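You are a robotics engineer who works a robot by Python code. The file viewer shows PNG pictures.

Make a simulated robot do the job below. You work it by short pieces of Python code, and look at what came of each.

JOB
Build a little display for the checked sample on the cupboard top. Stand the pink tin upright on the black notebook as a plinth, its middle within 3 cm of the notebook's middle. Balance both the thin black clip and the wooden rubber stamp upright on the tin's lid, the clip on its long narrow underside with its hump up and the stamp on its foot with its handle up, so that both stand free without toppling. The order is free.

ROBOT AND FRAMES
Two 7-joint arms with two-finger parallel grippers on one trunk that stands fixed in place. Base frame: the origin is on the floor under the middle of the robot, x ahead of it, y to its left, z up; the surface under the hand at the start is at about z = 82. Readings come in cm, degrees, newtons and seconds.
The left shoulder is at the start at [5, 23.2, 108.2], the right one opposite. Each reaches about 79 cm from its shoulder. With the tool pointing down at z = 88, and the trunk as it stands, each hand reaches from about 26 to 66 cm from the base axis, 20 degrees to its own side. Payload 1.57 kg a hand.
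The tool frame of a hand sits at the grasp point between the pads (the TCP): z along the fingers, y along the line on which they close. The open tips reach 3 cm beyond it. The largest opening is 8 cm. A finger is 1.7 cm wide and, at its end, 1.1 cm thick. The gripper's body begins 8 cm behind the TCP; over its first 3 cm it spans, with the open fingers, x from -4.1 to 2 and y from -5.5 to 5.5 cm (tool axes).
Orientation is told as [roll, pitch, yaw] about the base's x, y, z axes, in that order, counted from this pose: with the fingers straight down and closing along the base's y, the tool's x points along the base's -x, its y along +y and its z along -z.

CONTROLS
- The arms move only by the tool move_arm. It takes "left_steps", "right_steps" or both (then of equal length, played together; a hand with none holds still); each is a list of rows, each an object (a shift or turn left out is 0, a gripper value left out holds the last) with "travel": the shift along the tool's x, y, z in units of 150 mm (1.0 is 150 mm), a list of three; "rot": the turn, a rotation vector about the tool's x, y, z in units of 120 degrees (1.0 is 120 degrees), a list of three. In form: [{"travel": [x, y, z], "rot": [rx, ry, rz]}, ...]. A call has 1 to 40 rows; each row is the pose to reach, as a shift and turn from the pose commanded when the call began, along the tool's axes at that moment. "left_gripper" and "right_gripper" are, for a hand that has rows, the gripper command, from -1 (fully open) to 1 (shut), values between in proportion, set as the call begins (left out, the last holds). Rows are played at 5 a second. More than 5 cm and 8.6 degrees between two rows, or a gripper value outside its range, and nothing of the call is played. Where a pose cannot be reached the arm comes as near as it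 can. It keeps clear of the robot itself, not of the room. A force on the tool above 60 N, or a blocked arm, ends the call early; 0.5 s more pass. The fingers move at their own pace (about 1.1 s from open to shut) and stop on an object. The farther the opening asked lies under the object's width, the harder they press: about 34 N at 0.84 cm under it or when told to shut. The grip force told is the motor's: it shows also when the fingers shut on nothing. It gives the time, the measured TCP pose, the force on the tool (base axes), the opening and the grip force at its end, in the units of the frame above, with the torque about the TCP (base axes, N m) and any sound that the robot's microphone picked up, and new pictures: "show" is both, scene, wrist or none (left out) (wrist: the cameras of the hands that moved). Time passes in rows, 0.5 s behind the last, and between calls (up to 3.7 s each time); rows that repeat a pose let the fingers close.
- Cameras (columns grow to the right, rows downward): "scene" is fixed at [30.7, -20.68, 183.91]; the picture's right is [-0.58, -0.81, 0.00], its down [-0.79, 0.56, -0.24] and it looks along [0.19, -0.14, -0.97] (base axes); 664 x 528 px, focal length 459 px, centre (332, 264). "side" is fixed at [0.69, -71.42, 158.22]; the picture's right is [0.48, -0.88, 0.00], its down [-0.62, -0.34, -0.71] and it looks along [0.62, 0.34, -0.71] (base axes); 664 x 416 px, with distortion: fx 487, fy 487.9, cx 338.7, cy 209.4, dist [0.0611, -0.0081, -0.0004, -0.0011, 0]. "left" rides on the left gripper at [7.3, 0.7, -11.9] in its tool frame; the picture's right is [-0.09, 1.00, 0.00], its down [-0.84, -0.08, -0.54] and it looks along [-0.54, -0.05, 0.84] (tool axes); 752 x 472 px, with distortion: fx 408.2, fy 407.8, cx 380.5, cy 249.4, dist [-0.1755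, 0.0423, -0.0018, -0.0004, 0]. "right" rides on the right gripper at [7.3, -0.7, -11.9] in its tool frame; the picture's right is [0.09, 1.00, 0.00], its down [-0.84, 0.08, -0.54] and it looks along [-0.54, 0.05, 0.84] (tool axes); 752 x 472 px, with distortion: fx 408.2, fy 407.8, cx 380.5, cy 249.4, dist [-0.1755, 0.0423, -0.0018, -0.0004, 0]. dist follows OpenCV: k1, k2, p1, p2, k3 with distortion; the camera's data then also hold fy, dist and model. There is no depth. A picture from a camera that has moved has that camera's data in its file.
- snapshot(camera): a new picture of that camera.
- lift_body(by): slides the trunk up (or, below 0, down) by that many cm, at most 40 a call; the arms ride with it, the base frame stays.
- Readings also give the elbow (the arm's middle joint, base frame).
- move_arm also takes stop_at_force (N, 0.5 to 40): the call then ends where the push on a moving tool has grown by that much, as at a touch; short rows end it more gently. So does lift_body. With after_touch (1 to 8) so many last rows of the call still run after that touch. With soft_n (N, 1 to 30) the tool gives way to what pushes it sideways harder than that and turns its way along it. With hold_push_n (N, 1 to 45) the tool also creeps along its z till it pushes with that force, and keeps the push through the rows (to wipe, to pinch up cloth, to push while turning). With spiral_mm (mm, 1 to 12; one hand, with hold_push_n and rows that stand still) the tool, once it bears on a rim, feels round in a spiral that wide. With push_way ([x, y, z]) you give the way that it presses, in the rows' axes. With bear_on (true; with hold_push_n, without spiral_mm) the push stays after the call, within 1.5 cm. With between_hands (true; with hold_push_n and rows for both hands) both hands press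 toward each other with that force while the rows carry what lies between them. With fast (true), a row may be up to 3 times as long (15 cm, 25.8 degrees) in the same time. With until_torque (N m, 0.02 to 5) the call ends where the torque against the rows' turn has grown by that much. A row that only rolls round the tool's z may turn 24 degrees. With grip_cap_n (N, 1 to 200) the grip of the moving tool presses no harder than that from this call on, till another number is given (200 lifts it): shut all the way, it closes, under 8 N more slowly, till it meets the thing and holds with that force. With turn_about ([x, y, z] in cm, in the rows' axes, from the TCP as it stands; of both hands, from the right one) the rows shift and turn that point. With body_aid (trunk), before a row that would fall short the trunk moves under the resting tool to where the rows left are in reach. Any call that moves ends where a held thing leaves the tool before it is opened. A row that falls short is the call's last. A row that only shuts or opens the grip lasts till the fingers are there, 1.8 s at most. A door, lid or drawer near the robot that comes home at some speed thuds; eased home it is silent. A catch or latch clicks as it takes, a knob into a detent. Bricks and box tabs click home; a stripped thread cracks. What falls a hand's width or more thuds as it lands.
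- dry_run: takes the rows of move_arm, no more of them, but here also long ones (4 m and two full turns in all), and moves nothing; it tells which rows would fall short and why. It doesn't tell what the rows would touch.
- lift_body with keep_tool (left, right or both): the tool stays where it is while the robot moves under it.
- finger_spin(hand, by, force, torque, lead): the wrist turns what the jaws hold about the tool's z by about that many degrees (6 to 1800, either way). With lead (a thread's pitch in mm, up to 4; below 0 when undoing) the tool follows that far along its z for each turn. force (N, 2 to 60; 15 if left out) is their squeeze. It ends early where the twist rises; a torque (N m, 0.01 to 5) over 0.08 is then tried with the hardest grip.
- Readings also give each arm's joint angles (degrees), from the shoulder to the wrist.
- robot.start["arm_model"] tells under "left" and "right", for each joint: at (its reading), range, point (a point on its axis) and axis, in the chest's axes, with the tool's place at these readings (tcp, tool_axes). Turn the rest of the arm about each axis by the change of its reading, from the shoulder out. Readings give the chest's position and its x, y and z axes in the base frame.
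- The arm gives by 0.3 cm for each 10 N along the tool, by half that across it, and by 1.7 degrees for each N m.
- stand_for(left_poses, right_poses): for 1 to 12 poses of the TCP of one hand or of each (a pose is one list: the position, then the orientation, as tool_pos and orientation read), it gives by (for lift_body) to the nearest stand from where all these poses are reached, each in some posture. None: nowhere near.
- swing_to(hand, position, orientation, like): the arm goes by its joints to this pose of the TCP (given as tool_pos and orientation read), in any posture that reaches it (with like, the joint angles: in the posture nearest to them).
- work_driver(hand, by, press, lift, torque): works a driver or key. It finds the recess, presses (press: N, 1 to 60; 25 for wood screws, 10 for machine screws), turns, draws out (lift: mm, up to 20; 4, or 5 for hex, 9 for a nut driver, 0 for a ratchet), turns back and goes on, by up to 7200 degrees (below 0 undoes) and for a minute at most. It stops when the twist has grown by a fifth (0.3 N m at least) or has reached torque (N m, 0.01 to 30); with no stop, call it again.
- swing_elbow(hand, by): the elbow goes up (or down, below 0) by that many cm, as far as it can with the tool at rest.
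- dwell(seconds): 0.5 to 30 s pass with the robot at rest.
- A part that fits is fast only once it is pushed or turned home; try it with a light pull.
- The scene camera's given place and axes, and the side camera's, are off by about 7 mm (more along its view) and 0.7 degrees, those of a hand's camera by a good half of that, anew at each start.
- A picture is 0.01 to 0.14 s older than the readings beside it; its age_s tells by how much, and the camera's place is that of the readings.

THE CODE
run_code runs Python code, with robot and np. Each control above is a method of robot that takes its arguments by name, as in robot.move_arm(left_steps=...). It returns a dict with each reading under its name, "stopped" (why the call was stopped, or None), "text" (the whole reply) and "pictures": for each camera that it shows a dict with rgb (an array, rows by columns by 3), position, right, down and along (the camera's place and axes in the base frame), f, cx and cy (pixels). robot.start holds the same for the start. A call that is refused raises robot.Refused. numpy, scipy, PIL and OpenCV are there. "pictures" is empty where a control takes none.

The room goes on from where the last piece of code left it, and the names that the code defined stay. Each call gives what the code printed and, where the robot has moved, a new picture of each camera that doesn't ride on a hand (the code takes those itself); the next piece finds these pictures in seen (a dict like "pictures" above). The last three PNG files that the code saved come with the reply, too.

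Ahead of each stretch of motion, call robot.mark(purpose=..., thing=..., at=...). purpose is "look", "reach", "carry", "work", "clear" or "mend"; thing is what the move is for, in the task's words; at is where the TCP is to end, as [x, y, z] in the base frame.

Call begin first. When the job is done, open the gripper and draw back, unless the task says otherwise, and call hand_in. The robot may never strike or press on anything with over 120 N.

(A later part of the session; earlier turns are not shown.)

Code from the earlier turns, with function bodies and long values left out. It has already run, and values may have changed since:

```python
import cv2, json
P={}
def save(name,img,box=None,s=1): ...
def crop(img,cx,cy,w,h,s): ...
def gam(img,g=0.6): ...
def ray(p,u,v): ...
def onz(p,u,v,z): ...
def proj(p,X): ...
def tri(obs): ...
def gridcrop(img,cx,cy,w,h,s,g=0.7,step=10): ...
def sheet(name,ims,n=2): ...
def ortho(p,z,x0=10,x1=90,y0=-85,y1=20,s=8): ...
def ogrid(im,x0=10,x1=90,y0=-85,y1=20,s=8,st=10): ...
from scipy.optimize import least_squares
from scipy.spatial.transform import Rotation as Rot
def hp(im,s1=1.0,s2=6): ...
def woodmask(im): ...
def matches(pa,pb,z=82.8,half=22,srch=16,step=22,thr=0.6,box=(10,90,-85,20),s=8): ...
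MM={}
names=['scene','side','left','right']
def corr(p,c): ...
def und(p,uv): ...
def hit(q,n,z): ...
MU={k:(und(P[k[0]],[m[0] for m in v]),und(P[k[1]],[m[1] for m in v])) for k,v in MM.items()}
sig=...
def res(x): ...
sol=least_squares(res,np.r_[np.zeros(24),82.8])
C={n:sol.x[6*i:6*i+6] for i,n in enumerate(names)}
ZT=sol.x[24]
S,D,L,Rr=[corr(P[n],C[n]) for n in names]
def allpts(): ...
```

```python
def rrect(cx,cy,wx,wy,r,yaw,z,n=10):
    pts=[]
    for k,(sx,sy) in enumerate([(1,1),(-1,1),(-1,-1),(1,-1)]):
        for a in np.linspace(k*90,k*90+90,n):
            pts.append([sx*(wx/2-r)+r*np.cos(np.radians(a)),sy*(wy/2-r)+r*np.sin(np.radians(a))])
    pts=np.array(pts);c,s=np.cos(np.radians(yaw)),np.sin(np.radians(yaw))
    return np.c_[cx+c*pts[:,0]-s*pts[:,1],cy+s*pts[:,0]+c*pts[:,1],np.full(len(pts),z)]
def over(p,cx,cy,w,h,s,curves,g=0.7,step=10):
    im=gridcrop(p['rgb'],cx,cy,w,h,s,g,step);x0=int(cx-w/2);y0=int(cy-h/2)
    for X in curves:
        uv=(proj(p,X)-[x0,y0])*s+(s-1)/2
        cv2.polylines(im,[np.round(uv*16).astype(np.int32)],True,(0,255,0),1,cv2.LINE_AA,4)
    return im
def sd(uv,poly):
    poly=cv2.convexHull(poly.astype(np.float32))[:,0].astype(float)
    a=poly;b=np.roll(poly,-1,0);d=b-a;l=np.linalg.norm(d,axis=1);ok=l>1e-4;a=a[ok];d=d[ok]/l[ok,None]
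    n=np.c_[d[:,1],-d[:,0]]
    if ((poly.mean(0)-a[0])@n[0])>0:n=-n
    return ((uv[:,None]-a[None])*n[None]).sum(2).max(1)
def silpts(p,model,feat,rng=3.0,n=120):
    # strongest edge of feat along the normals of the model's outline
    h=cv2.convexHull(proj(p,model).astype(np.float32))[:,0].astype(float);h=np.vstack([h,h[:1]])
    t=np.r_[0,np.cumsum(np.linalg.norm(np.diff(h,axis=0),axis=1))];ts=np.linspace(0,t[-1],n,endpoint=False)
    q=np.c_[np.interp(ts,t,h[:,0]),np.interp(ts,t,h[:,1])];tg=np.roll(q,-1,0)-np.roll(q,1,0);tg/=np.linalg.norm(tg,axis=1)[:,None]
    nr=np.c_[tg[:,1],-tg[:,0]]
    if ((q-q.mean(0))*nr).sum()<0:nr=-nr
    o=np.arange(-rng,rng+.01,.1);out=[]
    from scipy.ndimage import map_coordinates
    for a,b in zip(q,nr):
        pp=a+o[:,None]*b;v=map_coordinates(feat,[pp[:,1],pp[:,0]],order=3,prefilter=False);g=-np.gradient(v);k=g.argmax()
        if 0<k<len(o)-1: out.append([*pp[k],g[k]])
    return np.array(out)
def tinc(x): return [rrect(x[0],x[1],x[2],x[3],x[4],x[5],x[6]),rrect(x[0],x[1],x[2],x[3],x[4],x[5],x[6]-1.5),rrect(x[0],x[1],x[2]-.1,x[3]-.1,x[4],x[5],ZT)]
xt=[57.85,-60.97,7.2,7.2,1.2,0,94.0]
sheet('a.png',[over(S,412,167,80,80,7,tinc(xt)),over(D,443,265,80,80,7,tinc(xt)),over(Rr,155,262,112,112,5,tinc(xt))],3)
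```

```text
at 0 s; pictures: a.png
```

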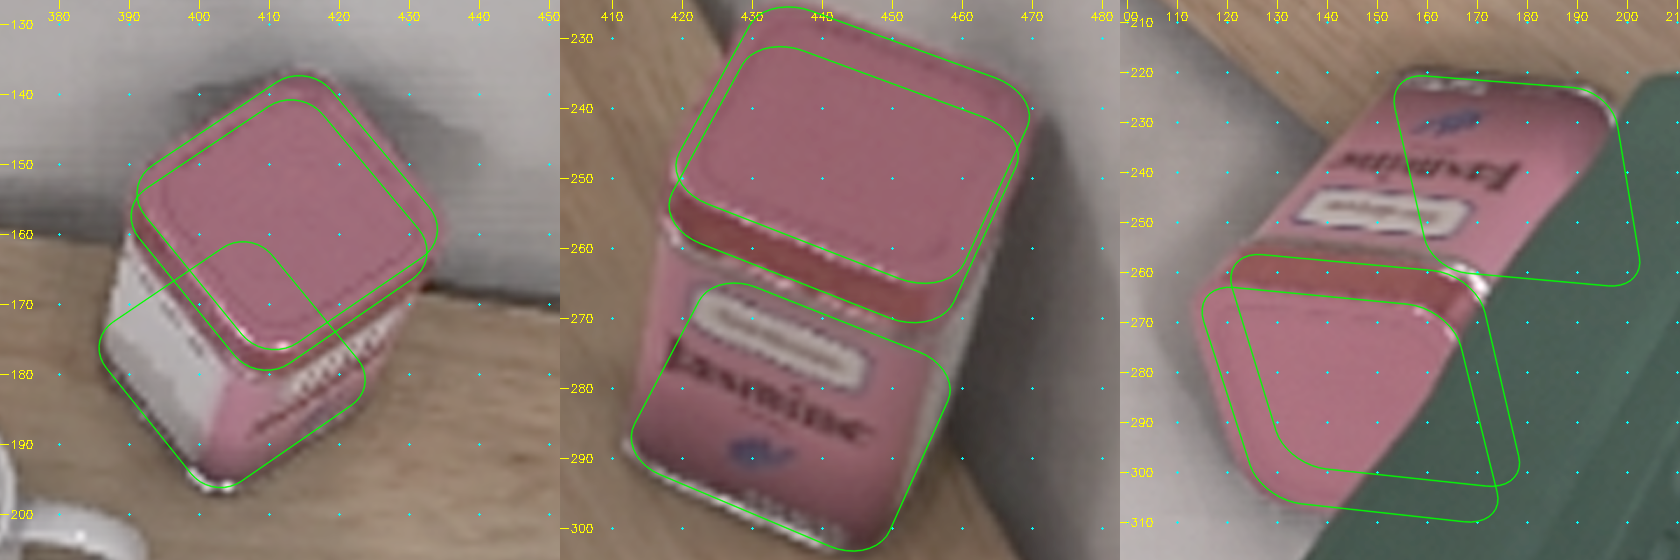

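```python
def pinkf(im,sg=0.6):
    f=cv2.GaussianBlur(im.astype(np.float32),(0,0),sg);return f[...,0]-1.5*f[...,1]+0.5*f[...,2]
def lidm(x): return np.vstack([rrect(x[0],x[1],x[2],x[3],x[4],x[5],x[6]),rrect(x[0],x[1],x[2],x[3],x[4],x[5],x[6]-1.5)])
xt=np.array([57.85,-61.0,7.4,7.4,1.3,0,94.0])
for it in range(3):
    E=[]
    for p,keep in [(S,lambda e:e[:,1]<163),(D,lambda e:e[:,1]<254),(Rr,lambda e:(e[:,0]<141)&(e[:,1]>260))]:
        e=silpts(p,lidm(xt),pinkf(p['rgb']));e=e[keep(e)];e=e[e[:,2]>0.4*np.median(e[:,2])];E.append((p,e[:,:2]))
    # lid front top edge by hand-picked highlight
    def f(x): return np.concatenate([sd(e,proj(p,lidm(x))) for p,e in E]+[[(x[2]-x[3])*20,(x[6]-94)*3]])
    s_=least_squares(f,xt,loss='soft_l1',f_scale=.3,diff_step=None,x_scale=1,jac=lambda x:np.array([(f(x+np.eye(7)[i]*.02)-f(x-np.eye(7)[i]*.02))/.04 for i in range(7)]).T);xt=s_.x;print(xt.round(2),s_.fun.std().round(2))
sheet('a.png',[over(S,412,167,80,80,7,tinc(xt)),over(D,443,265,80,80,7,tinc(xt)),over(Rr,155,262,112,112,5,tinc(xt))],3)

R0=np.diag([-1.,1,-1])
def o2R(o): return Rot.from_euler('xyz',o,degrees=True).as_matrix()@R0
def R2o(R): return Rot.from_matrix(R@R0.T).as_euler('xyz',degrees=True)
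AM=robot.start['arm_model']['right']
def fk(q,chest=(0,-0.06,108.22),am=AM):
    T=np.eye(4);pts=[]
    for i in range(7):
        a=np.array(am['axis'][i]);a=a/np.linalg.norm(a);p=np.array(am['point'][i])
        pts.append(T[:3,:3]@p+T[:3,3]+chest)
        Ri=Rot.from_rotvec(a*np.radians(q[i]-am['at'][i])).as_matrix();Ti=np.eye(4);Ti[:3,:3]=Ri;Ti[:3,3]=p-Ri@p;T=T@Ti
    return T[:3,:3]@np.array(am['tcp'])+T[:3,3]+chest,T[:3,:3]@np.array(am['tool_axes']).T,np.array(pts)
def toolR(az,tilt,spin=0):
    # fingers lean by tilt from straight down toward azimuth az; spin 0: camera under the hand, 180: over it
    return Rot.from_euler('z',az,degrees=True).as_matrix()@Rot.from_euler('y',-tilt,degrees=True).as_matrix()@R0@Rot.from_euler('z',spin,degrees=True).as_matrix()
lo,hi=np.array(AM['range']).T
def ik(p,R,q0,cz=108.22,w=0.002):
    def f(q):
        P_,R_,_=fk(q,(0,-.06,cz));return np.r_[P_-p,np.degrees(Rot.from_matrix(R_@R.T).as_rotvec())*.5,w*(q-q0)]
    s=least_squares(f,np.clip(q0,lo+.01,hi-.01),bounds=(lo,hi));return s.x,np.linalg.norm(s.fun[:6])
q0=np.array(AM['at'])
for nm,p,az,t,sp in [('tin',[56.5,-61,90],0,45,0),('tin',[56.5,-61,90],0,55,0),('tin',[56.5,-61,90],0,55,180),('nb',[62,-16.3,90.6],0,45,0),('nb',[62,-16.3,90.6],0,55,0),('nb',[62,-16.3,90.6],0,55,180),
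  ('clip',[34.5,-33.5,86],-45,0,0),('clip',[34.5,-33.5,86],-45,25,0),('clipP',[63,-16.3,97],0,0,0),('clipP',[63,-16.3,97],0,25,0),('stamp',[37.4,-59,89],26,0,0),('stamp',[37.4,-59,89],26,30,0),('stamp',[37.4,-59,89],-64,30,0),('stP',[63,-16.3,101],0,30,0)]:
    q,e=ik(np.array(p,float),toolR(az,t,sp),q0);print(nm,az,t,sp,q.round(0),round(e,2),fk(q)[2][3].round(0))
```

```text
[ 57.69 -60.98   7.54   7.53   1.61  -0.57  94.19] 0.22
[ 57.69 -60.98   7.53   7.52   1.6   -0.55  94.19] 0.23
[ 57.69 -60.98   7.53   7.53   1.6   -0.5   94.19] 0.22
tin 0 45 0 [ -65.  104.   49.   75.  -90.   29. -172.] 4.99 [ 13. -52. 111.]
tin 0 55 0 [ -61.  101.   40.   78.  -90.   15. -172.] 4.2 [ 12. -52. 110.]
tin 0 55 180 [ -66.  147.  -18.   39. -164.  -29. -172.] 26.48 [ 28. -40. 116.]
nb 0 45 0 [ -66.  147.   52.   97. -122.   45.  -97.] 2.01 [ 29. -38. 117.]
nb 0 55 0 [ -66.  147.   48.  102. -142.   46.  -79.] 1.94 [ 29. -38. 117.]
nb 0 55 180 [ -41.  147.   20.  122. -164.   35. -172.] 29.64 [ 23. -39. 126.]
clip -45 0 0 [-32. 117.  18. 123. -79.  65. -93.] 0.0 [ 14. -49. 119.]
clip -45 25 0 [ -44.  113.   30.  140. -115.   77.  -63.] 0.0 [ 15. -50. 116.]
clipP 0 0 0 [ -66.  147.   68.   73.  -69.   77. -144.] 9.54 [ 29. -38. 118.]
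clipP 0 25 0 [ -66.  147.   67.   82.  -88.   62. -131.] 3.9 [ 29. -38. 118.]
stamp 26 0 0 [ -12.  118.  -15.  108.  -90.   56. -172.] 12.64 [ 10. -50. 121.]
stamp 26 30 0 [ -66.   77.   65.  113. -109.   62. -172.] 14.67 [  1. -52. 105.]
stamp -64 30 0 [   2.  112.  -22.  105. -106.   60.  -93.] 0.0 [  7. -51. 118.]
stP 0 30 0 [ -66.  147.   73.   82.  -92.   66. -130.] 2.82 [ 29. -38. 118.]
at 0 s; pictures: a.png
```

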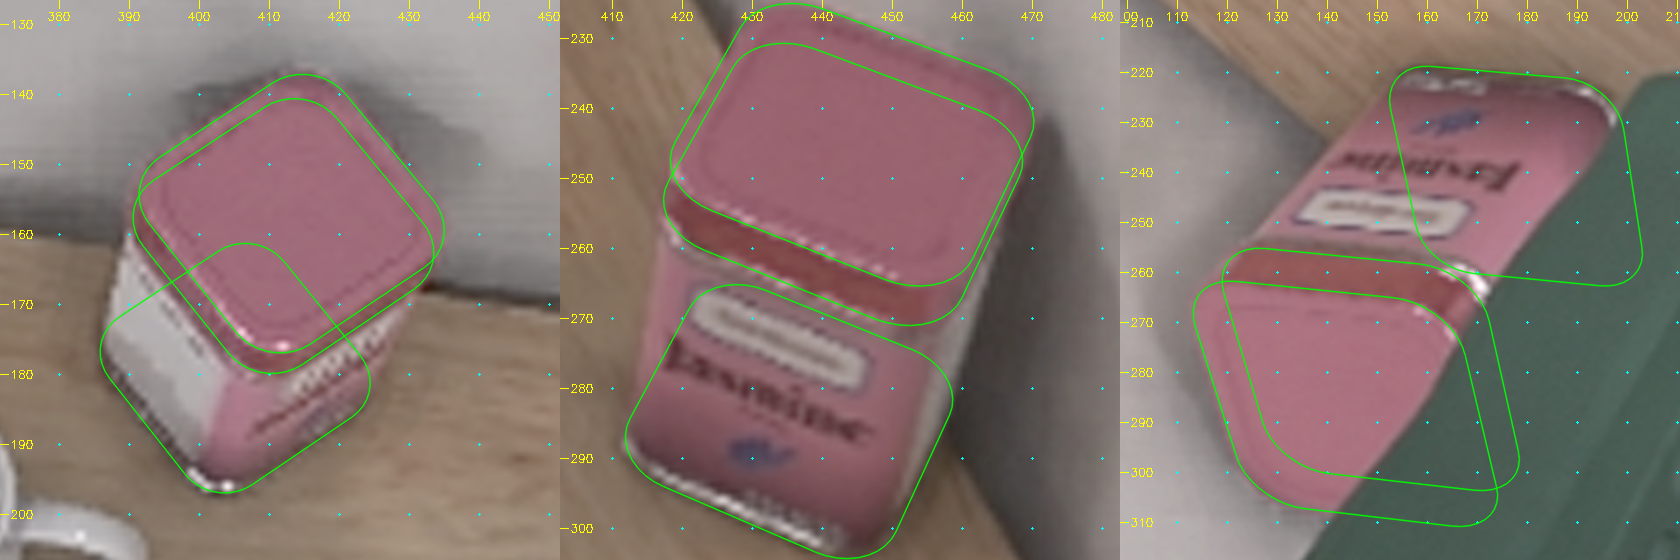

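```python
rng=np.random.default_rng(0)
def ikall(p,R,cz=108.22,n=25):
    out=[]
    for i in range(n):
        qs=lo+(hi-lo)*rng.uniform(.15,.85,7)
        q,e=ik(np.array(p,float),R,qs,cz,0.0005)
        if e<0.05: out.append(q)
    out.sort(key=lambda q:-np.minimum(q-lo,hi-q).min())
    return out
for nm,p,az,t,sp in [('tin',[56.5,-61,90],0,50,0),('tin',[56.5,-61,90],0,50,180),('nb',[62,-16.3,90.6],0,50,0),('nb',[62,-16.3,90.6],0,50,180),('clipP',[63,-16.3,97],0,25,0),('clip',[34.5,-33.5,86],-45,25,0),('stamp',[37.4,-59,89],26,30,0)]:
    o=ikall(p,toolR(az,t,sp));print(nm,az,t,sp,len(o))
    for q in o[:5]:print('   ',q.round(0),fk(q)[2][3].round(0))
cur={'p':np.array(robot.start['right_tool_pos']),'R':o2R(robot.start['right_orientation'])}
def rows_for(poses,p0=None,R0_=None):
    p0=cur['p'] if p0 is None else p0;Rc=cur['R'] if R0_ is None else R0_
    return [{'travel':list(map(float,Rc.T@(np.array(p)-p0)/15)),'rot':list(map(float,np.degrees(Rot.from_matrix(Rc.T@R).as_rotvec())/120))} for p,R in poses]
r=robot.dry_run(right_steps=rows_for([([47,-61,100],toolR(0,50)),([56.5,-61,90],toolR(0,50)),([54,-58,105],toolR(0,50)),([62,-16.3,100],toolR(0,50)),([62,-16.3,90.6],toolR(0,50))]))
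print(r)
```

```text
tin 0 50 0 19
    [ 37.  64. -14.  61.  78. -55. -25.] [ 15. -50.  99.]
    [ 36.  53.   7.  61.  60. -66. -30.] [ 17. -47.  95.]
    [ 37.  51.  10.  61.  58. -68. -31.] [ 18. -46.  95.]
    [ 37.  49.  12.  61.  56. -69. -32.] [ 18. -46.  94.]
    [ 37.  49.  13.  61.  55. -69. -32.] [ 18. -46.  94.]
tin 0 50 180 24
    [ 70.  76. -73.  61. -74.  38. -26.] [ 14. -51. 106.]
    [ 64.  75. -64.  61. -77.  40. -25.] [ 14. -51. 105.]
    [ 56.  74. -52.  61. -82.  43. -24.] [ 14. -51. 104.]
    [ 63.  75. -63.  61. -77.  40. -25.] [ 14. -51. 105.]
    [ 63.  75. -63.  61. -77.  40. -25.] [ 14. -51. 105.]
nb 0 50 0 17
    [ 86.  37. -92.  96.  39. -64.  72.] [ 30. -40. 106.]
    [ 88.  37. -96.  96.  40. -62.  74.] [ 30. -40. 107.]
    [ 72.  36. -74.  96.  33. -70.  62.] [ 29. -39. 101.]
    [ 60.  31. -56.  96.  26. -76.  52.] [ 28. -37.  96.]
    [ 58.  30. -53.  96.  24. -77.  49.] [ 28. -37.  95.]
nb 0 50 180 20
    [  91.   37.  -99.   96.   41.  -61. -104.] [ 30. -39. 108.]
    [  78.   37.  -81.   96.   36.  -68. -114.] [ 29. -39. 103.]
    [  74.   36.  -76.   96.   34.  -70. -116.] [ 29. -39. 102.]
    [  73.   36.  -75.   96.   34.  -70. -117.] [ 29. -39. 101.]
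    [  96.   36. -105.   96.   43.  -58. -101.] [ 30. -39. 110.]
clipP 0 25 0 14
    [102.  25. -95.  68.  82. -76.  44.] [ 32. -34. 114.]
    [ 99.  26. -91.  68.  80. -78.  44.] [ 32. -34. 113.]
    [ 107.   25. -104.   68.  -91.   71. -135.] [ 32. -34. 116.]
    [ 89.  24. -73.  68.  66. -87.  41.] [ 33. -34. 109.]
    [  82.   21.  -59.   68. -124.   93. -142.] [ 33. -32. 106.]
clip -45 25 0 15
    [  34.   70.  -37.  140. -127.  107.  -81.] [ 13. -51. 100.]
    [  31.   68.  -33.  140. -128.  108.  -82.] [ 12. -50.  99.]
    [  83.   77.  -91.  140. -121.   94.  -72.] [ 13. -52. 107.]
    [ -30.  135.    9.  140. -112.   55.  -53.] [ 17. -44. 125.]
    [ -40.  116.   26.  140. -114.   74.  -62.] [ 15. -49. 117.]
stamp 26 30 0 23
    [ 96. 101. -96.  82. 111. -68. -49.] [  2. -53. 108.]
    [ 104.  101. -102.   82.  109.  -70.  -49.] [  2. -53. 107.]
    [ 40. 104. -56.  82. -52.  58. 124.] [  2. -52. 113.]
    [ 40. 104. -55.  82. -52.  58. 124.] [  2. -52. 113.]
    [ 13. 111. -42.  82. -34.  50. 114.] [  4. -51. 118.]
{'stopped': None, 'text': 'right hand would fall short: row 1, 2, 3, 4, 5 (row 1: joint 7 at its end (1 is at the shoulder); short by 13.3 cm and 17.0 degrees; another posture of the arm reaches the last pose; with body_aid the robot looks for a place from which the rows are in reach)', 'right hand would fall short': 'row 1, 2, 3, 4, 5 (row 1: joint 7 at its end (1 is at the shoulder); short by 13.3 cm and 17.0 degrees; another posture of the arm reaches the last pose; with body_aid the robot looks for a place from which the rows are in reach)', 'pictures': {}}
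at 0 s; pictures: scene, side
```

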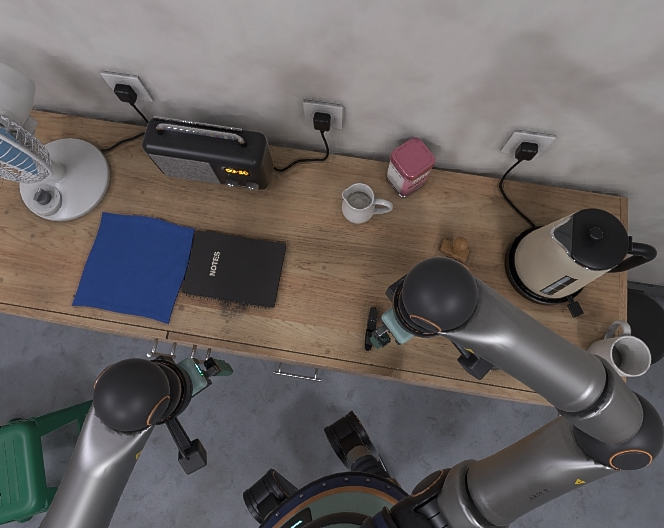

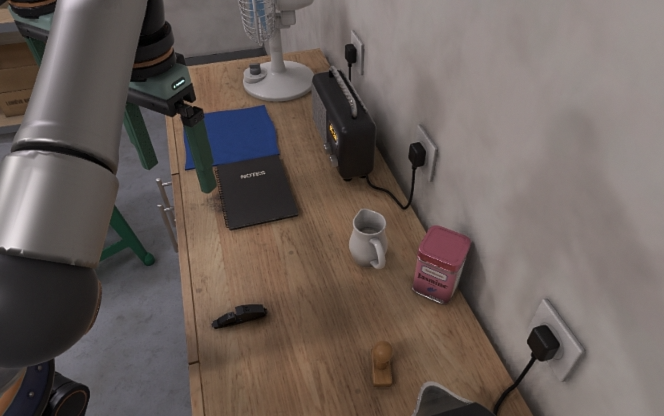

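```python
sheet('a.png',[gridcrop(S['rgb'],580,260,170,170,4,step=20),gridcrop(D['rgb'],450,370,170,170,4,step=20),gridcrop(S['rgb'],366,203,68,68,10),gridcrop(D['rgb'],368,240,68,68,10)])
for p,uvs in [(S,[(385,161),(432,167.5),(460,172),(362,157.5),(600,193)]),(D,[(425.5,233),(415,216),(459,292),(474,316)])]:
    for u,v in uvs:
        X=onz(p,u,v,ZT);print(X.round(1),round(X[0]*.709-X[1]*.705,2))
# wall offset by texture agreement
nw=np.array([.709,-.705,0]);nw/=np.linalg.norm(nw);tw=np.array([-nw[1],nw[0],0])
def wallimg(p,d,t0=-25,t1=12,z0=86,z1=125,s=4):
    T,Z=np.meshgrid(np.arange(t0,t1,1/s),np.arange(z1,z0,-1/s));X=d*nw+T.ravel()[:,None]*tw+Z.ravel()[:,None]*np.array([0,0,1])
    uv=proj(p,X).reshape(T.shape+(2,)).astype(np.float32);return cv2.remap(p['rgb'],uv[...,0],uv[...,1],cv2.INTER_CUBIC)
for d in np.arange(87.5,91.6,.5):
    a=hp(wallimg(S,d,z0=106,z1=130),1.5,10)[12:-12,12:-12];b=hp(wallimg(D,d,z0=106,z1=130),1.5,10)[12:-12,12:-12];print(d,np.corrcoef(a.ravel(),b.ravel())[0,1].round(3))
```

```text
[ 64.1 -59.9  82.9] 87.71
[ 56.3 -68.   82.9] 87.82
[ 51.5 -72.7  82.9] 87.72
[ 68.1 -56.   82.9] 87.74
[ 28.2 -95.9  82.9] 87.63
[ 68.9 -54.7  82.9] 87.43
[ 72.5 -51.   82.9] 87.3
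[ 58.1 -65.4  82.9] 87.3
[ 54.4 -69.4  82.9] 87.48
87.5 0.319
88.0 0.587
88.5 0.778
89.0 0.639
89.5 0.427
90.0 0.254
90.5 0.125
91.0 0.043
91.5 -0.021
at 0 s; pictures: a.png
```

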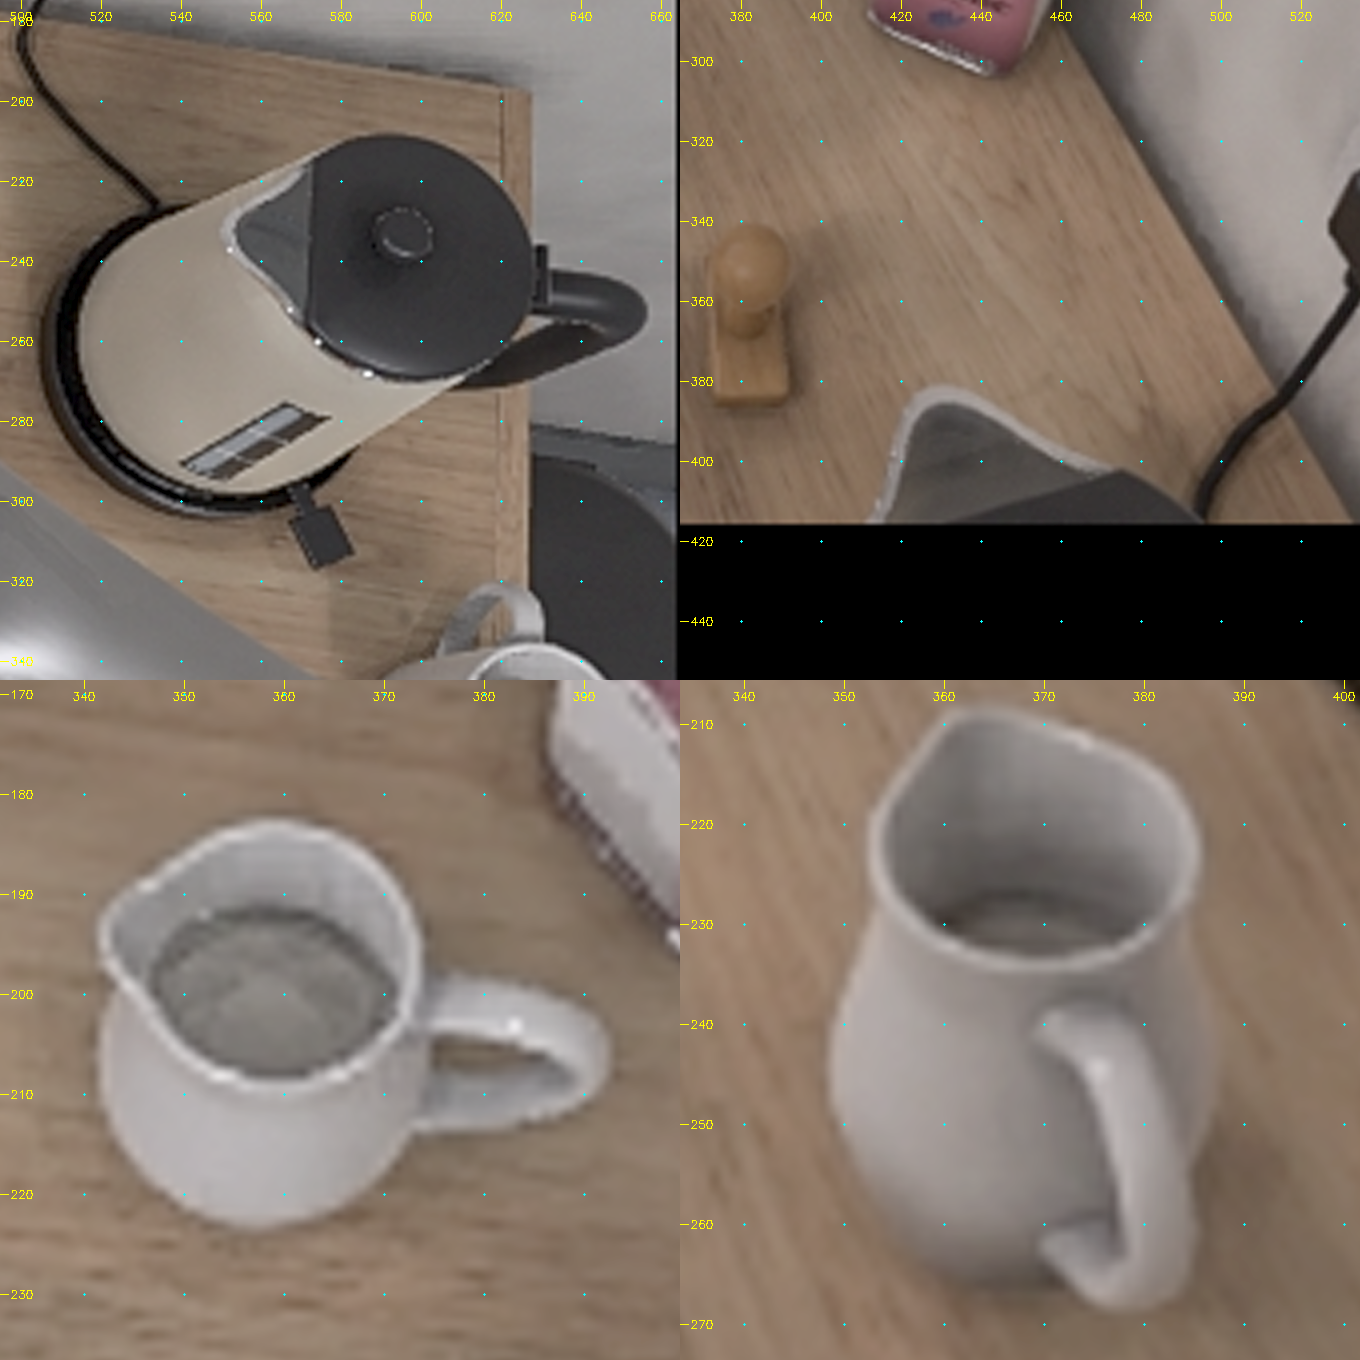

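```python
print('spout',tri([(S,551,234),(D,430,381.5)]))
print('kettle lid edge',tri([(S,572.5,215),(D,476,402.5)]))
print('kettle base',onz(S,548,264,85), 'top',onz(S,596,238,103))
print('jug rim',tri([(S,360,196),(D,369,222.5)]),'spout',tri([(S,341.5,194),(D,362,209)]))
print('jug handle',tri([(S,383,202),(D,375.5,243)]),tri([(S,392.5,206),(D,381,258)]))
def interp(keys,maxd=3.0,maxa=7.5):
    out=[]
    for (p0,Ra),(p1,Rb) in zip(keys[:-1],keys[1:]):
        p0=np.array(p0,float);p1=np.array(p1,float);rv=Rot.from_matrix(Ra.T@Rb).as_rotvec()
        n=max(1,int(np.ceil(max(np.linalg.norm(p1-p0)/maxd,np.degrees(np.linalg.norm(rv))/maxa))))
        out+=[(p0+(p1-p0)*k/n,Ra@Rot.from_rotvec(rv*k/n).as_matrix()) for k in range(1,n+1)]
    return out
def sim(poses,q,cz=108.22,every=3):
    for i,(p,R) in enumerate(poses):
        q,e=ik(np.array(p,float),R,q,cz,0.01);J=fk(q,(0,-.06,cz))[2]
        if i%every==0 or i==len(poses)-1:print(i,np.round(p,0),q.round(0),round(e,2),'el',J[3].round(0),'wr',J[5].round(0))
    return q
keys=[(cur['p'],cur['R']),([40,-45,112],toolR(-20,20,70)),([48,-58,101],toolR(0,45,160)),([50,-61,96],toolR(0,45,180)),([55.4,-61,90],toolR(0,45,180))]
q=sim(interp(keys),q0)
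print(robot.dry_run(right_steps=rows_for(interp(keys,5,8.5)))['text'])
```

```text
spout (array([ 28.33, -67.85, 103.8 ]), [0.3, 0.3])
kettle lid edge (array([ 28.62, -73.27, 103.93]), [0.1, 0.1])
kettle base [ 22.66970128 -73.37235847  85.        ] top [ 22.71542813 -74.24205341 103.        ]
jug rim (array([ 57.49, -46.88,  92.81]), [0.04, 0.04]) spout (array([ 60.25, -44.06,  92.51]), [0.01, 0.01])
jug handle (array([ 53.59, -50.03,  92.78]), [0.04, 0.04]) (array([ 52.18, -51.75,  91.07]), [0.06, 0.06])
0 [ 32. -34. 120.] [  -3.  133.   36.   90.  -43.  111. -148.] 0.0 el [  8. -44. 129.] wr [ 31. -34. 141.]
3 [ 34. -37. 118.] [   0.  130.   29.   92.  -47.  104. -132.] 0.0 el [  7. -45. 128.] wr [ 32. -37. 139.]
6 [ 36. -40. 116.] [   3.  127.   22.   94.  -52.   97. -115.] 0.0 el [  6. -46. 127.] wr [ 32. -40. 137.]
9 [ 38. -42. 114.] [  5. 126.  16.  96. -57.  89. -97.] 0.0 el [  5. -47. 126.] wr [ 32. -41. 134.]
12 [ 40. -45. 112.] [  5. 127.  10.  97. -62.  82. -78.] 0.0 el [  6. -47. 126.] wr [ 33. -43. 132.]
15 [ 42. -49. 109.] [  7. 119.   4.  94. -64.  74. -66.] 0.0 el [  5. -49. 123.] wr [ 33. -48. 128.]
18 [ 44. -52. 106.] [ 10. 113.  -3.  91. -66.  65. -54.] 0.0 el [  5. -50. 120.] wr [ 33. -53. 124.]
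21 [ 47. -56. 103.] [ 13. 107. -11.  88. -67.  54. -41.] 0.0 el [  5. -52. 117.] wr [ 33. -56. 119.]
24 [ 49. -59.  99.] [  9. 102. -11.  82. -68.  45. -27.] 0.01 el [  6. -52. 114.] wr [ 34. -59. 114.]
27 [ 52. -61.  94.] [-28. 105.  11.  71. -52.  35. -27.] 0.03 el [ 10. -52. 114.] wr [ 37. -61. 109.]
29 [ 55. -61.  90.] [-55. 111.  27.  61. -36.  30. -38.] 0.02 el [ 15. -50. 113.] wr [ 41. -61. 105.]
every row is in reach
at 0 s; pictures: scene, side
```

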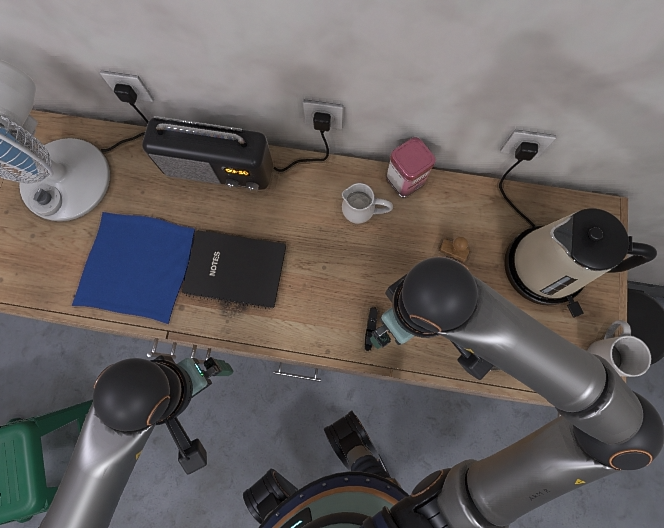

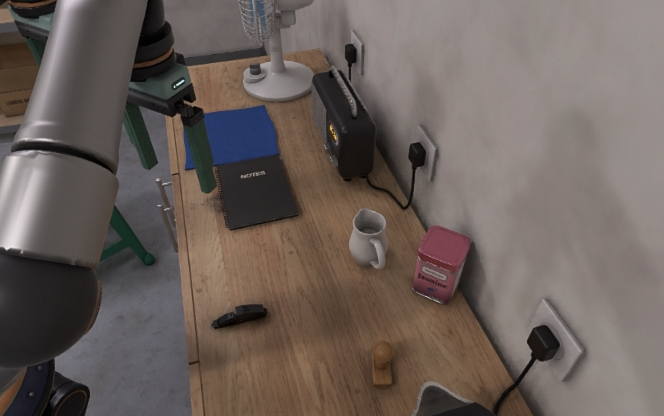

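```python
from scipy.interpolate import PchipInterpolator, CubicSpline
def path(keys,vd=3.6,va=7.8,ease=0.25,nmin=2):
    # keys: [x,y,z,az,tilt,spin]; smooth curve, eased at both ends
    K=np.array(keys,float);Rs=[toolR(*k[3:]) for k in K]
    seg=[max(np.linalg.norm(K[i+1,:3]-K[i,:3])/vd,np.degrees(Rot.from_matrix(Rs[i].T@Rs[i+1]).magnitude())/va,1e-3) for i in range(len(K)-1)]
    t=np.r_[0,np.cumsum(seg)];sp=PchipInterpolator(t,K) if len(K)>2 else (lambda u:K[0]+np.outer(u/t[-1],K[1]-K[0]))
    u=np.linspace(0,t[-1],300);Kd=sp(u);Rd=Rot.from_matrix([toolR(*k[3:]) for k in Kd])
    c=np.r_[0,np.cumsum(np.maximum(np.linalg.norm(np.diff(Kd[:,:3],axis=0),axis=1)/vd,np.degrees((Rd[:-1].inv()*Rd[1:]).magnitude())/va)+1e-9)]
    n=max(nmin,int(np.ceil(c[-1]+2)));w=np.ones(n);w[0]=.4;w[-1]=.3
    if n>4:w[1]=.8;w[-2]=.65
    s=np.cumsum(w)/w.sum()*c[-1];Kk=sp(np.interp(s,c,u))
    return [(k[:3],toolR(*k[3:])) for k in Kk]
LOG=[];last={}
def brief(r):
    print({k:r[k] for k in r if k in('stopped','time_s','right_tool_pos','right_orientation','right_force','right_ft_torque','right_width','right_grasp_force','right_joint angles','right_elbow','chest position','left_tool_pos') or 'sound' in k})
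def play(poses,grip=None,**kw):
    global last
    a=dict(right_steps=rows_for(poses),**kw)
    if grip is not None:a['right_gripper']=grip
    r=robot.move_arm(**a);last=r;LOG.append(r);brief(r)
    if r['stopped']:
        print(r['text']);cur['p']=np.array(r['right_tool_pos']);cur['R']=o2R(r['right_orientation'])
    else: cur['p'],cur['R']=np.array(poses[-1][0],float),poses[-1][1]
    print('err',(np.array(r['right_tool_pos'])-poses[-1][0]).round(2),np.degrees(Rot.from_matrix(o2R(r['right_orientation'])@poses[-1][1].T).as_rotvec()).round(2))
    return r
k0=[*cur['p'],0,0,0];k1=[49.5,-61,99,0,45,180]
ps=path([k0,[41,-48,112,0,22,95],k1])
print(len(ps),robot.dry_run(right_steps=rows_for(ps))['text'])
robot.mark(purpose='reach',thing='pink tin',at=[55.4,-61,89.7])
r=play(ps,grip=-1)
H1=robot.snapshot(camera='right')['pictures']['right'];save('a.png',H1['rgb'],None,2)
print({k:v for k,v in H1.items() if k!='rgb'})
```

```text
26 every row is in reach
{'stopped': None, 'time_s': 5.8, 'left_tool_pos': [40.82, -4.15, 117.1], 'right_tool_pos': [49.52, -60.95, 99.05], 'right_orientation': [0.2, 44.6, -179.9], 'right_force': [0.8, -0.1, 0.5], 'right_ft_torque': [-0.03, 0.01, 0.0], 'right_width': 8.01, 'right_grasp_force': 0.1, 'right_joint angles': [-5.7, 103.1, 0.0, 75.0, -61.4, 45.0, -21.0], 'right_elbow': [7.61, -51.98, 114.78], 'chest position': [0.0, -0.06, 108.22]}
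err [0.02 0.05 0.05] [-0.14  0.4  -0.04]
{'position': array([ 46.45, -60.39, 112.81]), 'right': array([ 0.0672, -0.9956,  0.0655]), 'down': array([-0.9756, -0.0793, -0.2048]), 'along': array([ 0.2091, -0.0501, -0.9767]), 'f': 408.2, 'cx': 380.5, 'cy': 249.4, 'fy': 407.8, 'dist': array([-0.1755,  0.0423, -0.0018, -0.0004,  0.    ]), 'model': 'radial', 'age_s': 0.029}
at 6 s; pictures: scene, side, a.png
```

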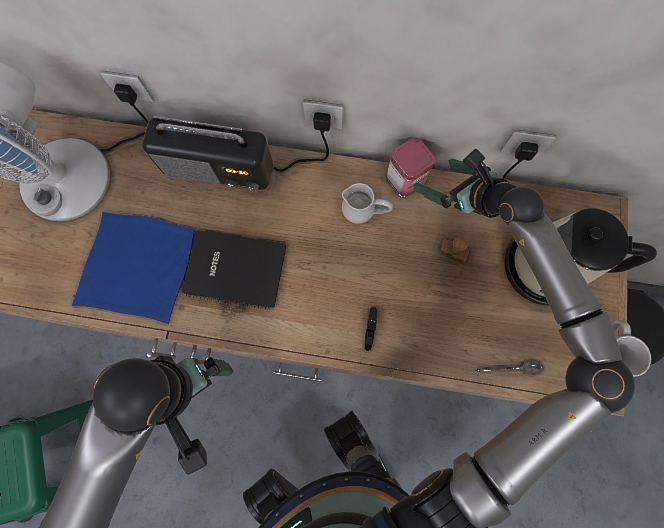

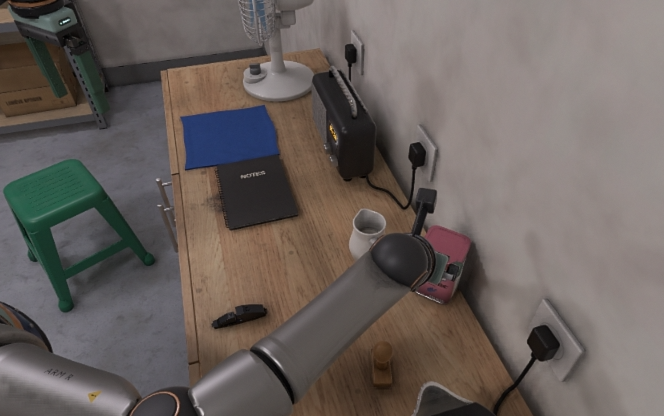

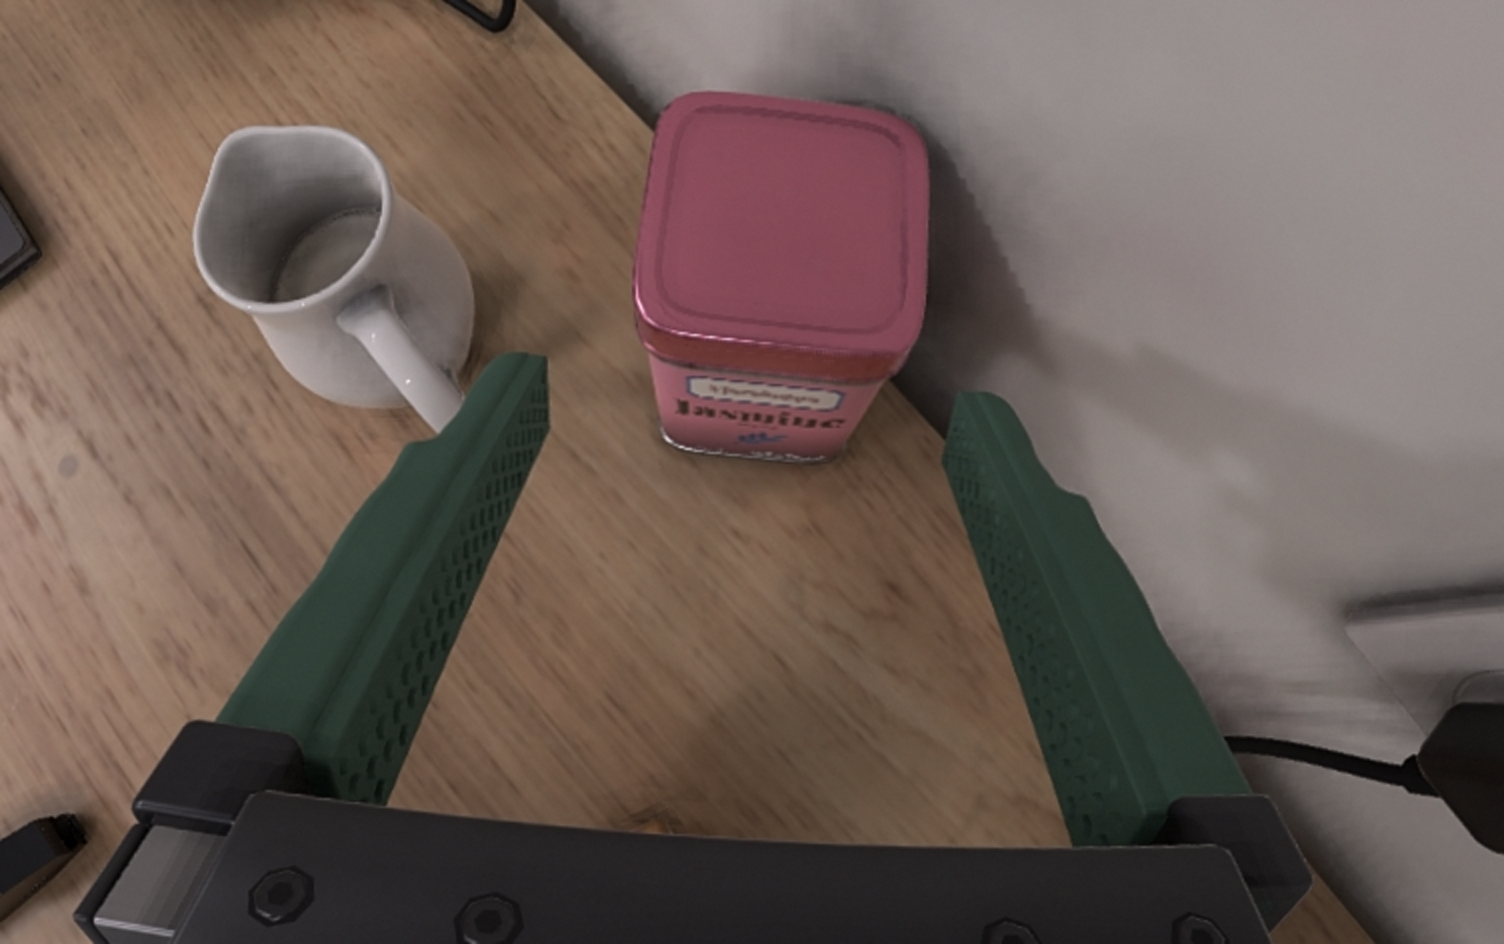

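```python
P['scene2']=seen['scene'];P['h1']=H1
sheet('a.png',[gridcrop(H1['rgb'],265,205,80,80,8),gridcrop(H1['rgb'],488,220,80,80,8)])
sheet('b.png',[gridcrop(H1['rgb'],390,140,200,200,6,step=20)],1)
```

```text
at 6 s; pictures: a.png, b.png
```

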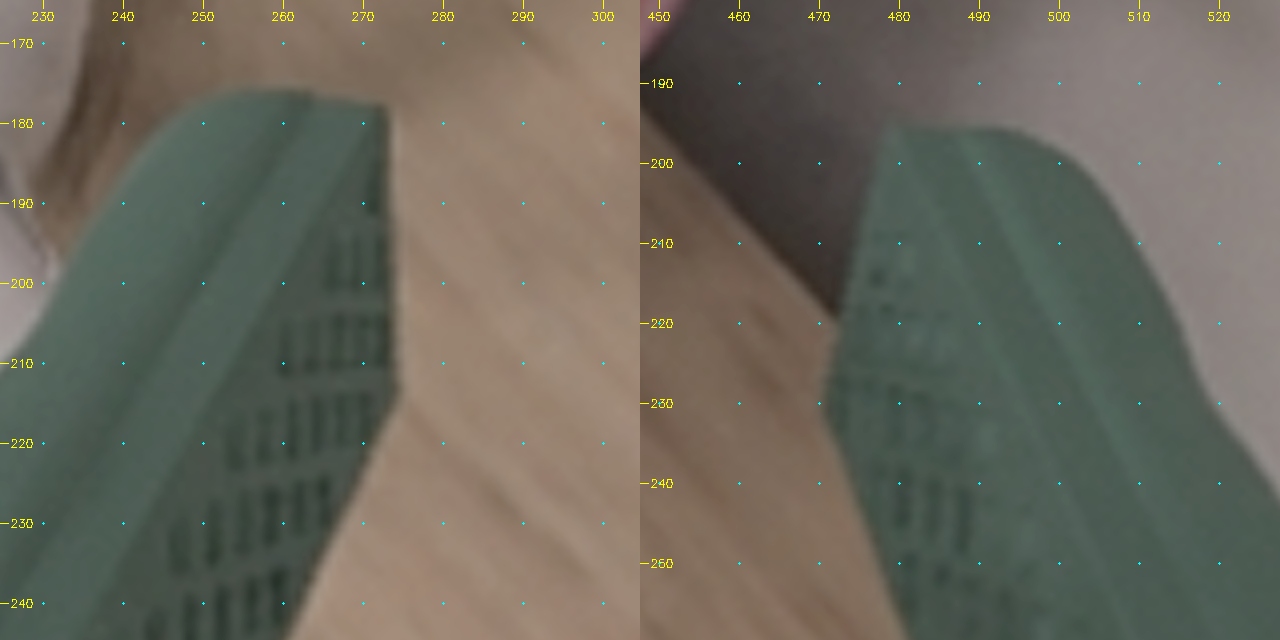

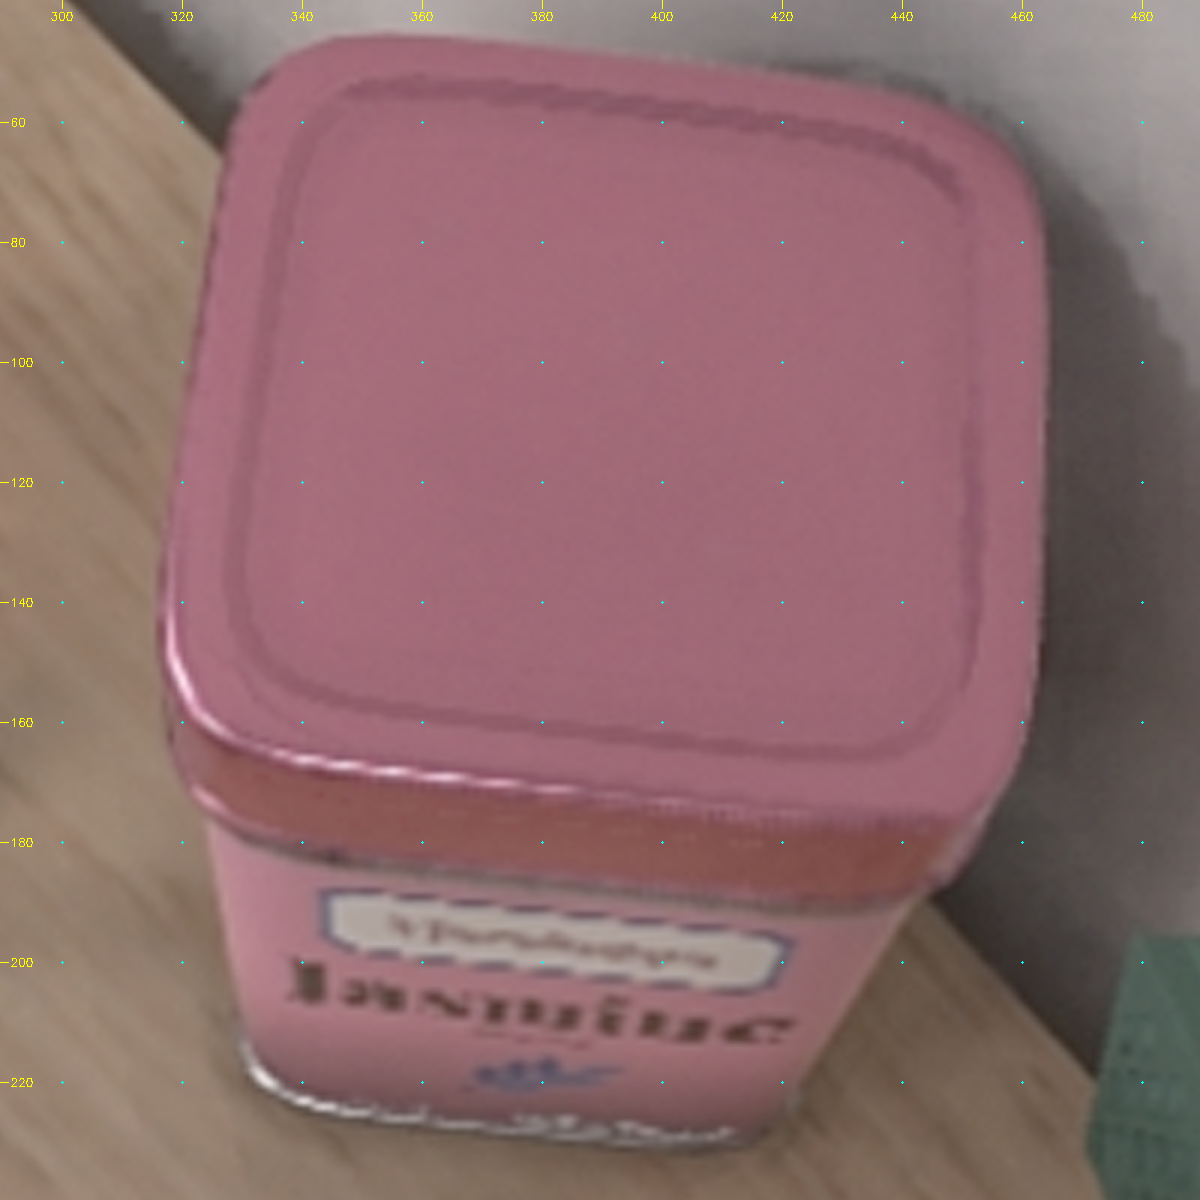

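```python
# right camera in its tool frame, from the start readings
Rt=o2R(robot.start['right_orientation']);pt=np.array(robot.start['right_tool_pos'])
Rt1=o2R(LOG[0]['right_orientation']);pt1=np.array(LOG[0]['right_tool_pos'])
def intool(p,pt,Rt):
    q=dict(p);q['position']=Rt.T@(p['position']-pt)
    for k in('right','down','along'):q[k]=Rt.T@p[k]
    return q
TC=intool(P['right'],pt,Rt);TC1=intool(H1,pt1,Rt1)
print([TC[k].round(3) for k in('position','right','down','along')],[TC1[k].round(3) for k in('position','right','down','along')])
TC['position']=np.array([7.3,-.7,-11.9])*0+ (TC['position']+TC1['position'])/2
FUV=np.array([[273,177.8],[274.7,214],[478.5,195.5],[470.3,230]])
CAM={'scene':'scene','scene2':'scene','side':'side','left':'left','right':'right','h1':'right'}
PAIRS={k:v for k,v in MU.items()}
def addpairs(prs,**kw):
    for a,b in prs:
        v=matches(corr(P[a],C[CAM[a]]),corr(P[b],C[CAM[b]]),z=ZT,srch=8,**kw)
        print(a,b,len(v),np.median([m[3]-m[2] for m in v],0).round(2) if v else '')
        if len(v)>2:PAIRS[a,b]=(und(P[a],[m[0] for m in v]),und(P[b],[m[1] for m in v]))
addpairs([('scene2','h1'),('side','h1'),('right','h1'),('left','h1')],step=16)
def bundle():
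    global C,ZT,V,FT
    hv=[n for n in CAM if CAM[n] in('right',)]
    def unpack(x):
        Cc={n:x[6*i:6*i+6] for i,n in enumerate(names)};E={n:x[27+6*i:33+6*i] for i,n in enumerate(hv)}
        return Cc,E,{n:corr(P[n],Cc[CAM[n]]+E.get(n,0)) for n in CAM}
    def res(x):
        Cc,E,Q=unpack(x)
        r=[Cc[n]/sig[n] for n in names]+[E[n]/[.05,.05,.05,.06,.06,.06] for n in hv]
        a,c=x[25:27];r.append([(a-.8)/.1,(c-3)/.07])
        r.append((proj(corr(TC,Cc['right']),[[a,-4.005,c],[-a,-4.005,c],[a,4.005,c],[-a,4.005,c]])-FUV).ravel()/0.6)
        for (a,b),(na,nb) in PAIRS.items():
            e=(hit(Q[a],na,x[24])-hit(Q[b],nb,x[24]))[:,:2].ravel()/0.06
            r.append(e/np.sqrt(np.sqrt(1+e*e/4)))
        return np.concatenate(r)
    s=least_squares(res,np.r_[np.concatenate([C[n] for n in names]),ZT,.8,3,np.zeros(6*len(hv))])
    C,E,V=unpack(s.x);ZT=s.x[24];FT=s.x[25:27]
    print(s.x[:24].reshape(4,6).round(2),'ZT',ZT.round(2),np.sqrt(np.linalg.inv(s.jac.T@s.jac)[24,24]).round(2),FT.round(2),{n:E[n].round(2) for n in hv})
    k=24+6*len(hv)+2;print('finger px',(s.fun[k:k+8]*.6).round(1),s.fun[k+8:].std().round(2))
bundle()
S,D,L,Rr=[V[n] for n in names];allpts()
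def fittin(xt,views,n=3):
    for it in range(n):
        E=[]
        for p,keep,rg in views:
            e=silpts(p,lidm(xt),pinkf(p['rgb']),rg);e=e[keep(e)];e=e[e[:,2]>0.4*np.median(e[:,2])];E.append((p,e[:,:2]))
        def f(x): return np.concatenate([sd(e,proj(p,lidm(x))) for p,e in E]+[[(x[2]-x[3])*20]])
        s_=least_squares(f,xt,loss='soft_l1',f_scale=.3,jac=lambda x:np.array([(f(x+np.eye(7)[i]*.02)-f(x-np.eye(7)[i]*.02))/.04 for i in range(7)]).T);xt=s_.x
    print(xt.round(2),s_.fun.std().round(2));return xt
xt=fittin(xt,[(S,lambda e:e[:,1]<163,3),(D,lambda e:e[:,1]<254,3),(Rr,lambda e:(e[:,0]<141)&(e[:,1]>260),3),(V['h1'],lambda e:e[:,1]<172,8)])
sheet('a.png',[over(V['h1'],390,140,200,200,5,tinc(xt),step=20)],1)
```

```text
[array([  7.34,  -0.75, -12.01]), array([0.092, 0.996, 0.001]), array([-0.837,  0.078, -0.541]), array([-0.539,  0.049,  0.841])] [array([  7.476,  -0.524, -11.954]), array([0.093, 0.996, 0.003]), array([-0.839,  0.079, -0.539]), array([-0.537,  0.048,  0.842])]
scene2 h1 1 [ 0.92 -0.62  0.  ]
side h1 1 [ 0.9  -0.63  0.  ]
right h1 1 [ 0.91 -0.64  0.  ]
left h1 0 
[[ 0.09 -0.4   0.48 -0.01 -0.14  0.25]
 [ 0.35  0.5   0.73 -0.01  0.06  0.26]
 [-0.48 -0.05  0.68 -0.36 -0.07 -0.08]
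 [ 0.13 -0.04  0.47 -0.03  0.19 -0.06]] ZT 81.99 0.27 [0.79 2.92] {'right': array([ 0.05,  0.01, -0.03, -0.  ,  0.03, -0.  ]), 'h1': array([ 0.,  0.,  0.,  0., -0., -0.])}
finger px [ 0.3  0.   0.1 -0.  -0.3 -0.1 -0.3  0. ] 0.67
ball (array([ 37.68, -59.5 ,  87.95]), [0.02, 0.03, 0.02])
stamp c1 (array([ 34.47, -59.53,  83.25]), [0.19, 0.07, 0.14])
stamp c2 (array([ 35.72, -62.11,  83.48]), [0.15, 0.09, 0.06])
stamp c3 (array([ 39.68, -56.88,  83.23]), [0.02, 0.12, 0.12])
clip logo (array([ 35.74, -34.58,  84.66]), [0.05, 0.09, 0.12, 0.05])
clip near end (array([ 31.13, -30.11,  82.34]), [0.09, 0.09, 0.1, 0.12])
clip far end (array([ 37.63, -36.5 ,  83.51]), [0.06, 0.02, 0.04, 0.04])
tin lid c (array([ 58.3 , -61.44,  93.13]), [0.07, 0.07])
tin front corner (array([ 54.93, -57.99,  93.83]), [0.32, 0.15, 0.44])
nb1 (array([ 50.92, -18.79,  82.56]), [0.21, 0.03, 0.17, 0.07])
nb2 (array([ 61.32, -29.05,  82.57]), [0.16, 0.13, 0.14])
nb3 (array([ 76.54, -14.07,  82.33]), [0.35, 0.2, 0.19, 0.11])
nb4 (array([65.42, -4.18, 83.04]), [0.21, 0.13, 0.15])
NOTES (array([ 66.71, -13.49,  83.14]), [0.04, 0.04, 0.02, 0.07])
sock1 (array([ 72.85, -53.1 , 100.93]), [0.03, 0.03, 0.02]) (array([ 78.59, -47.38, 100.76]), [0.03, 0.03])
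sock2 (array([ 48.52, -77.75, 100.67]), [0.01, 0.01]) (array([ 42.64, -83.44, 101.03]), [0.06, 0.06])
[ 58.49 -61.72   7.73   7.68   1.61  -0.98  93.07] 1.02
at 6 s; pictures: a.png
```

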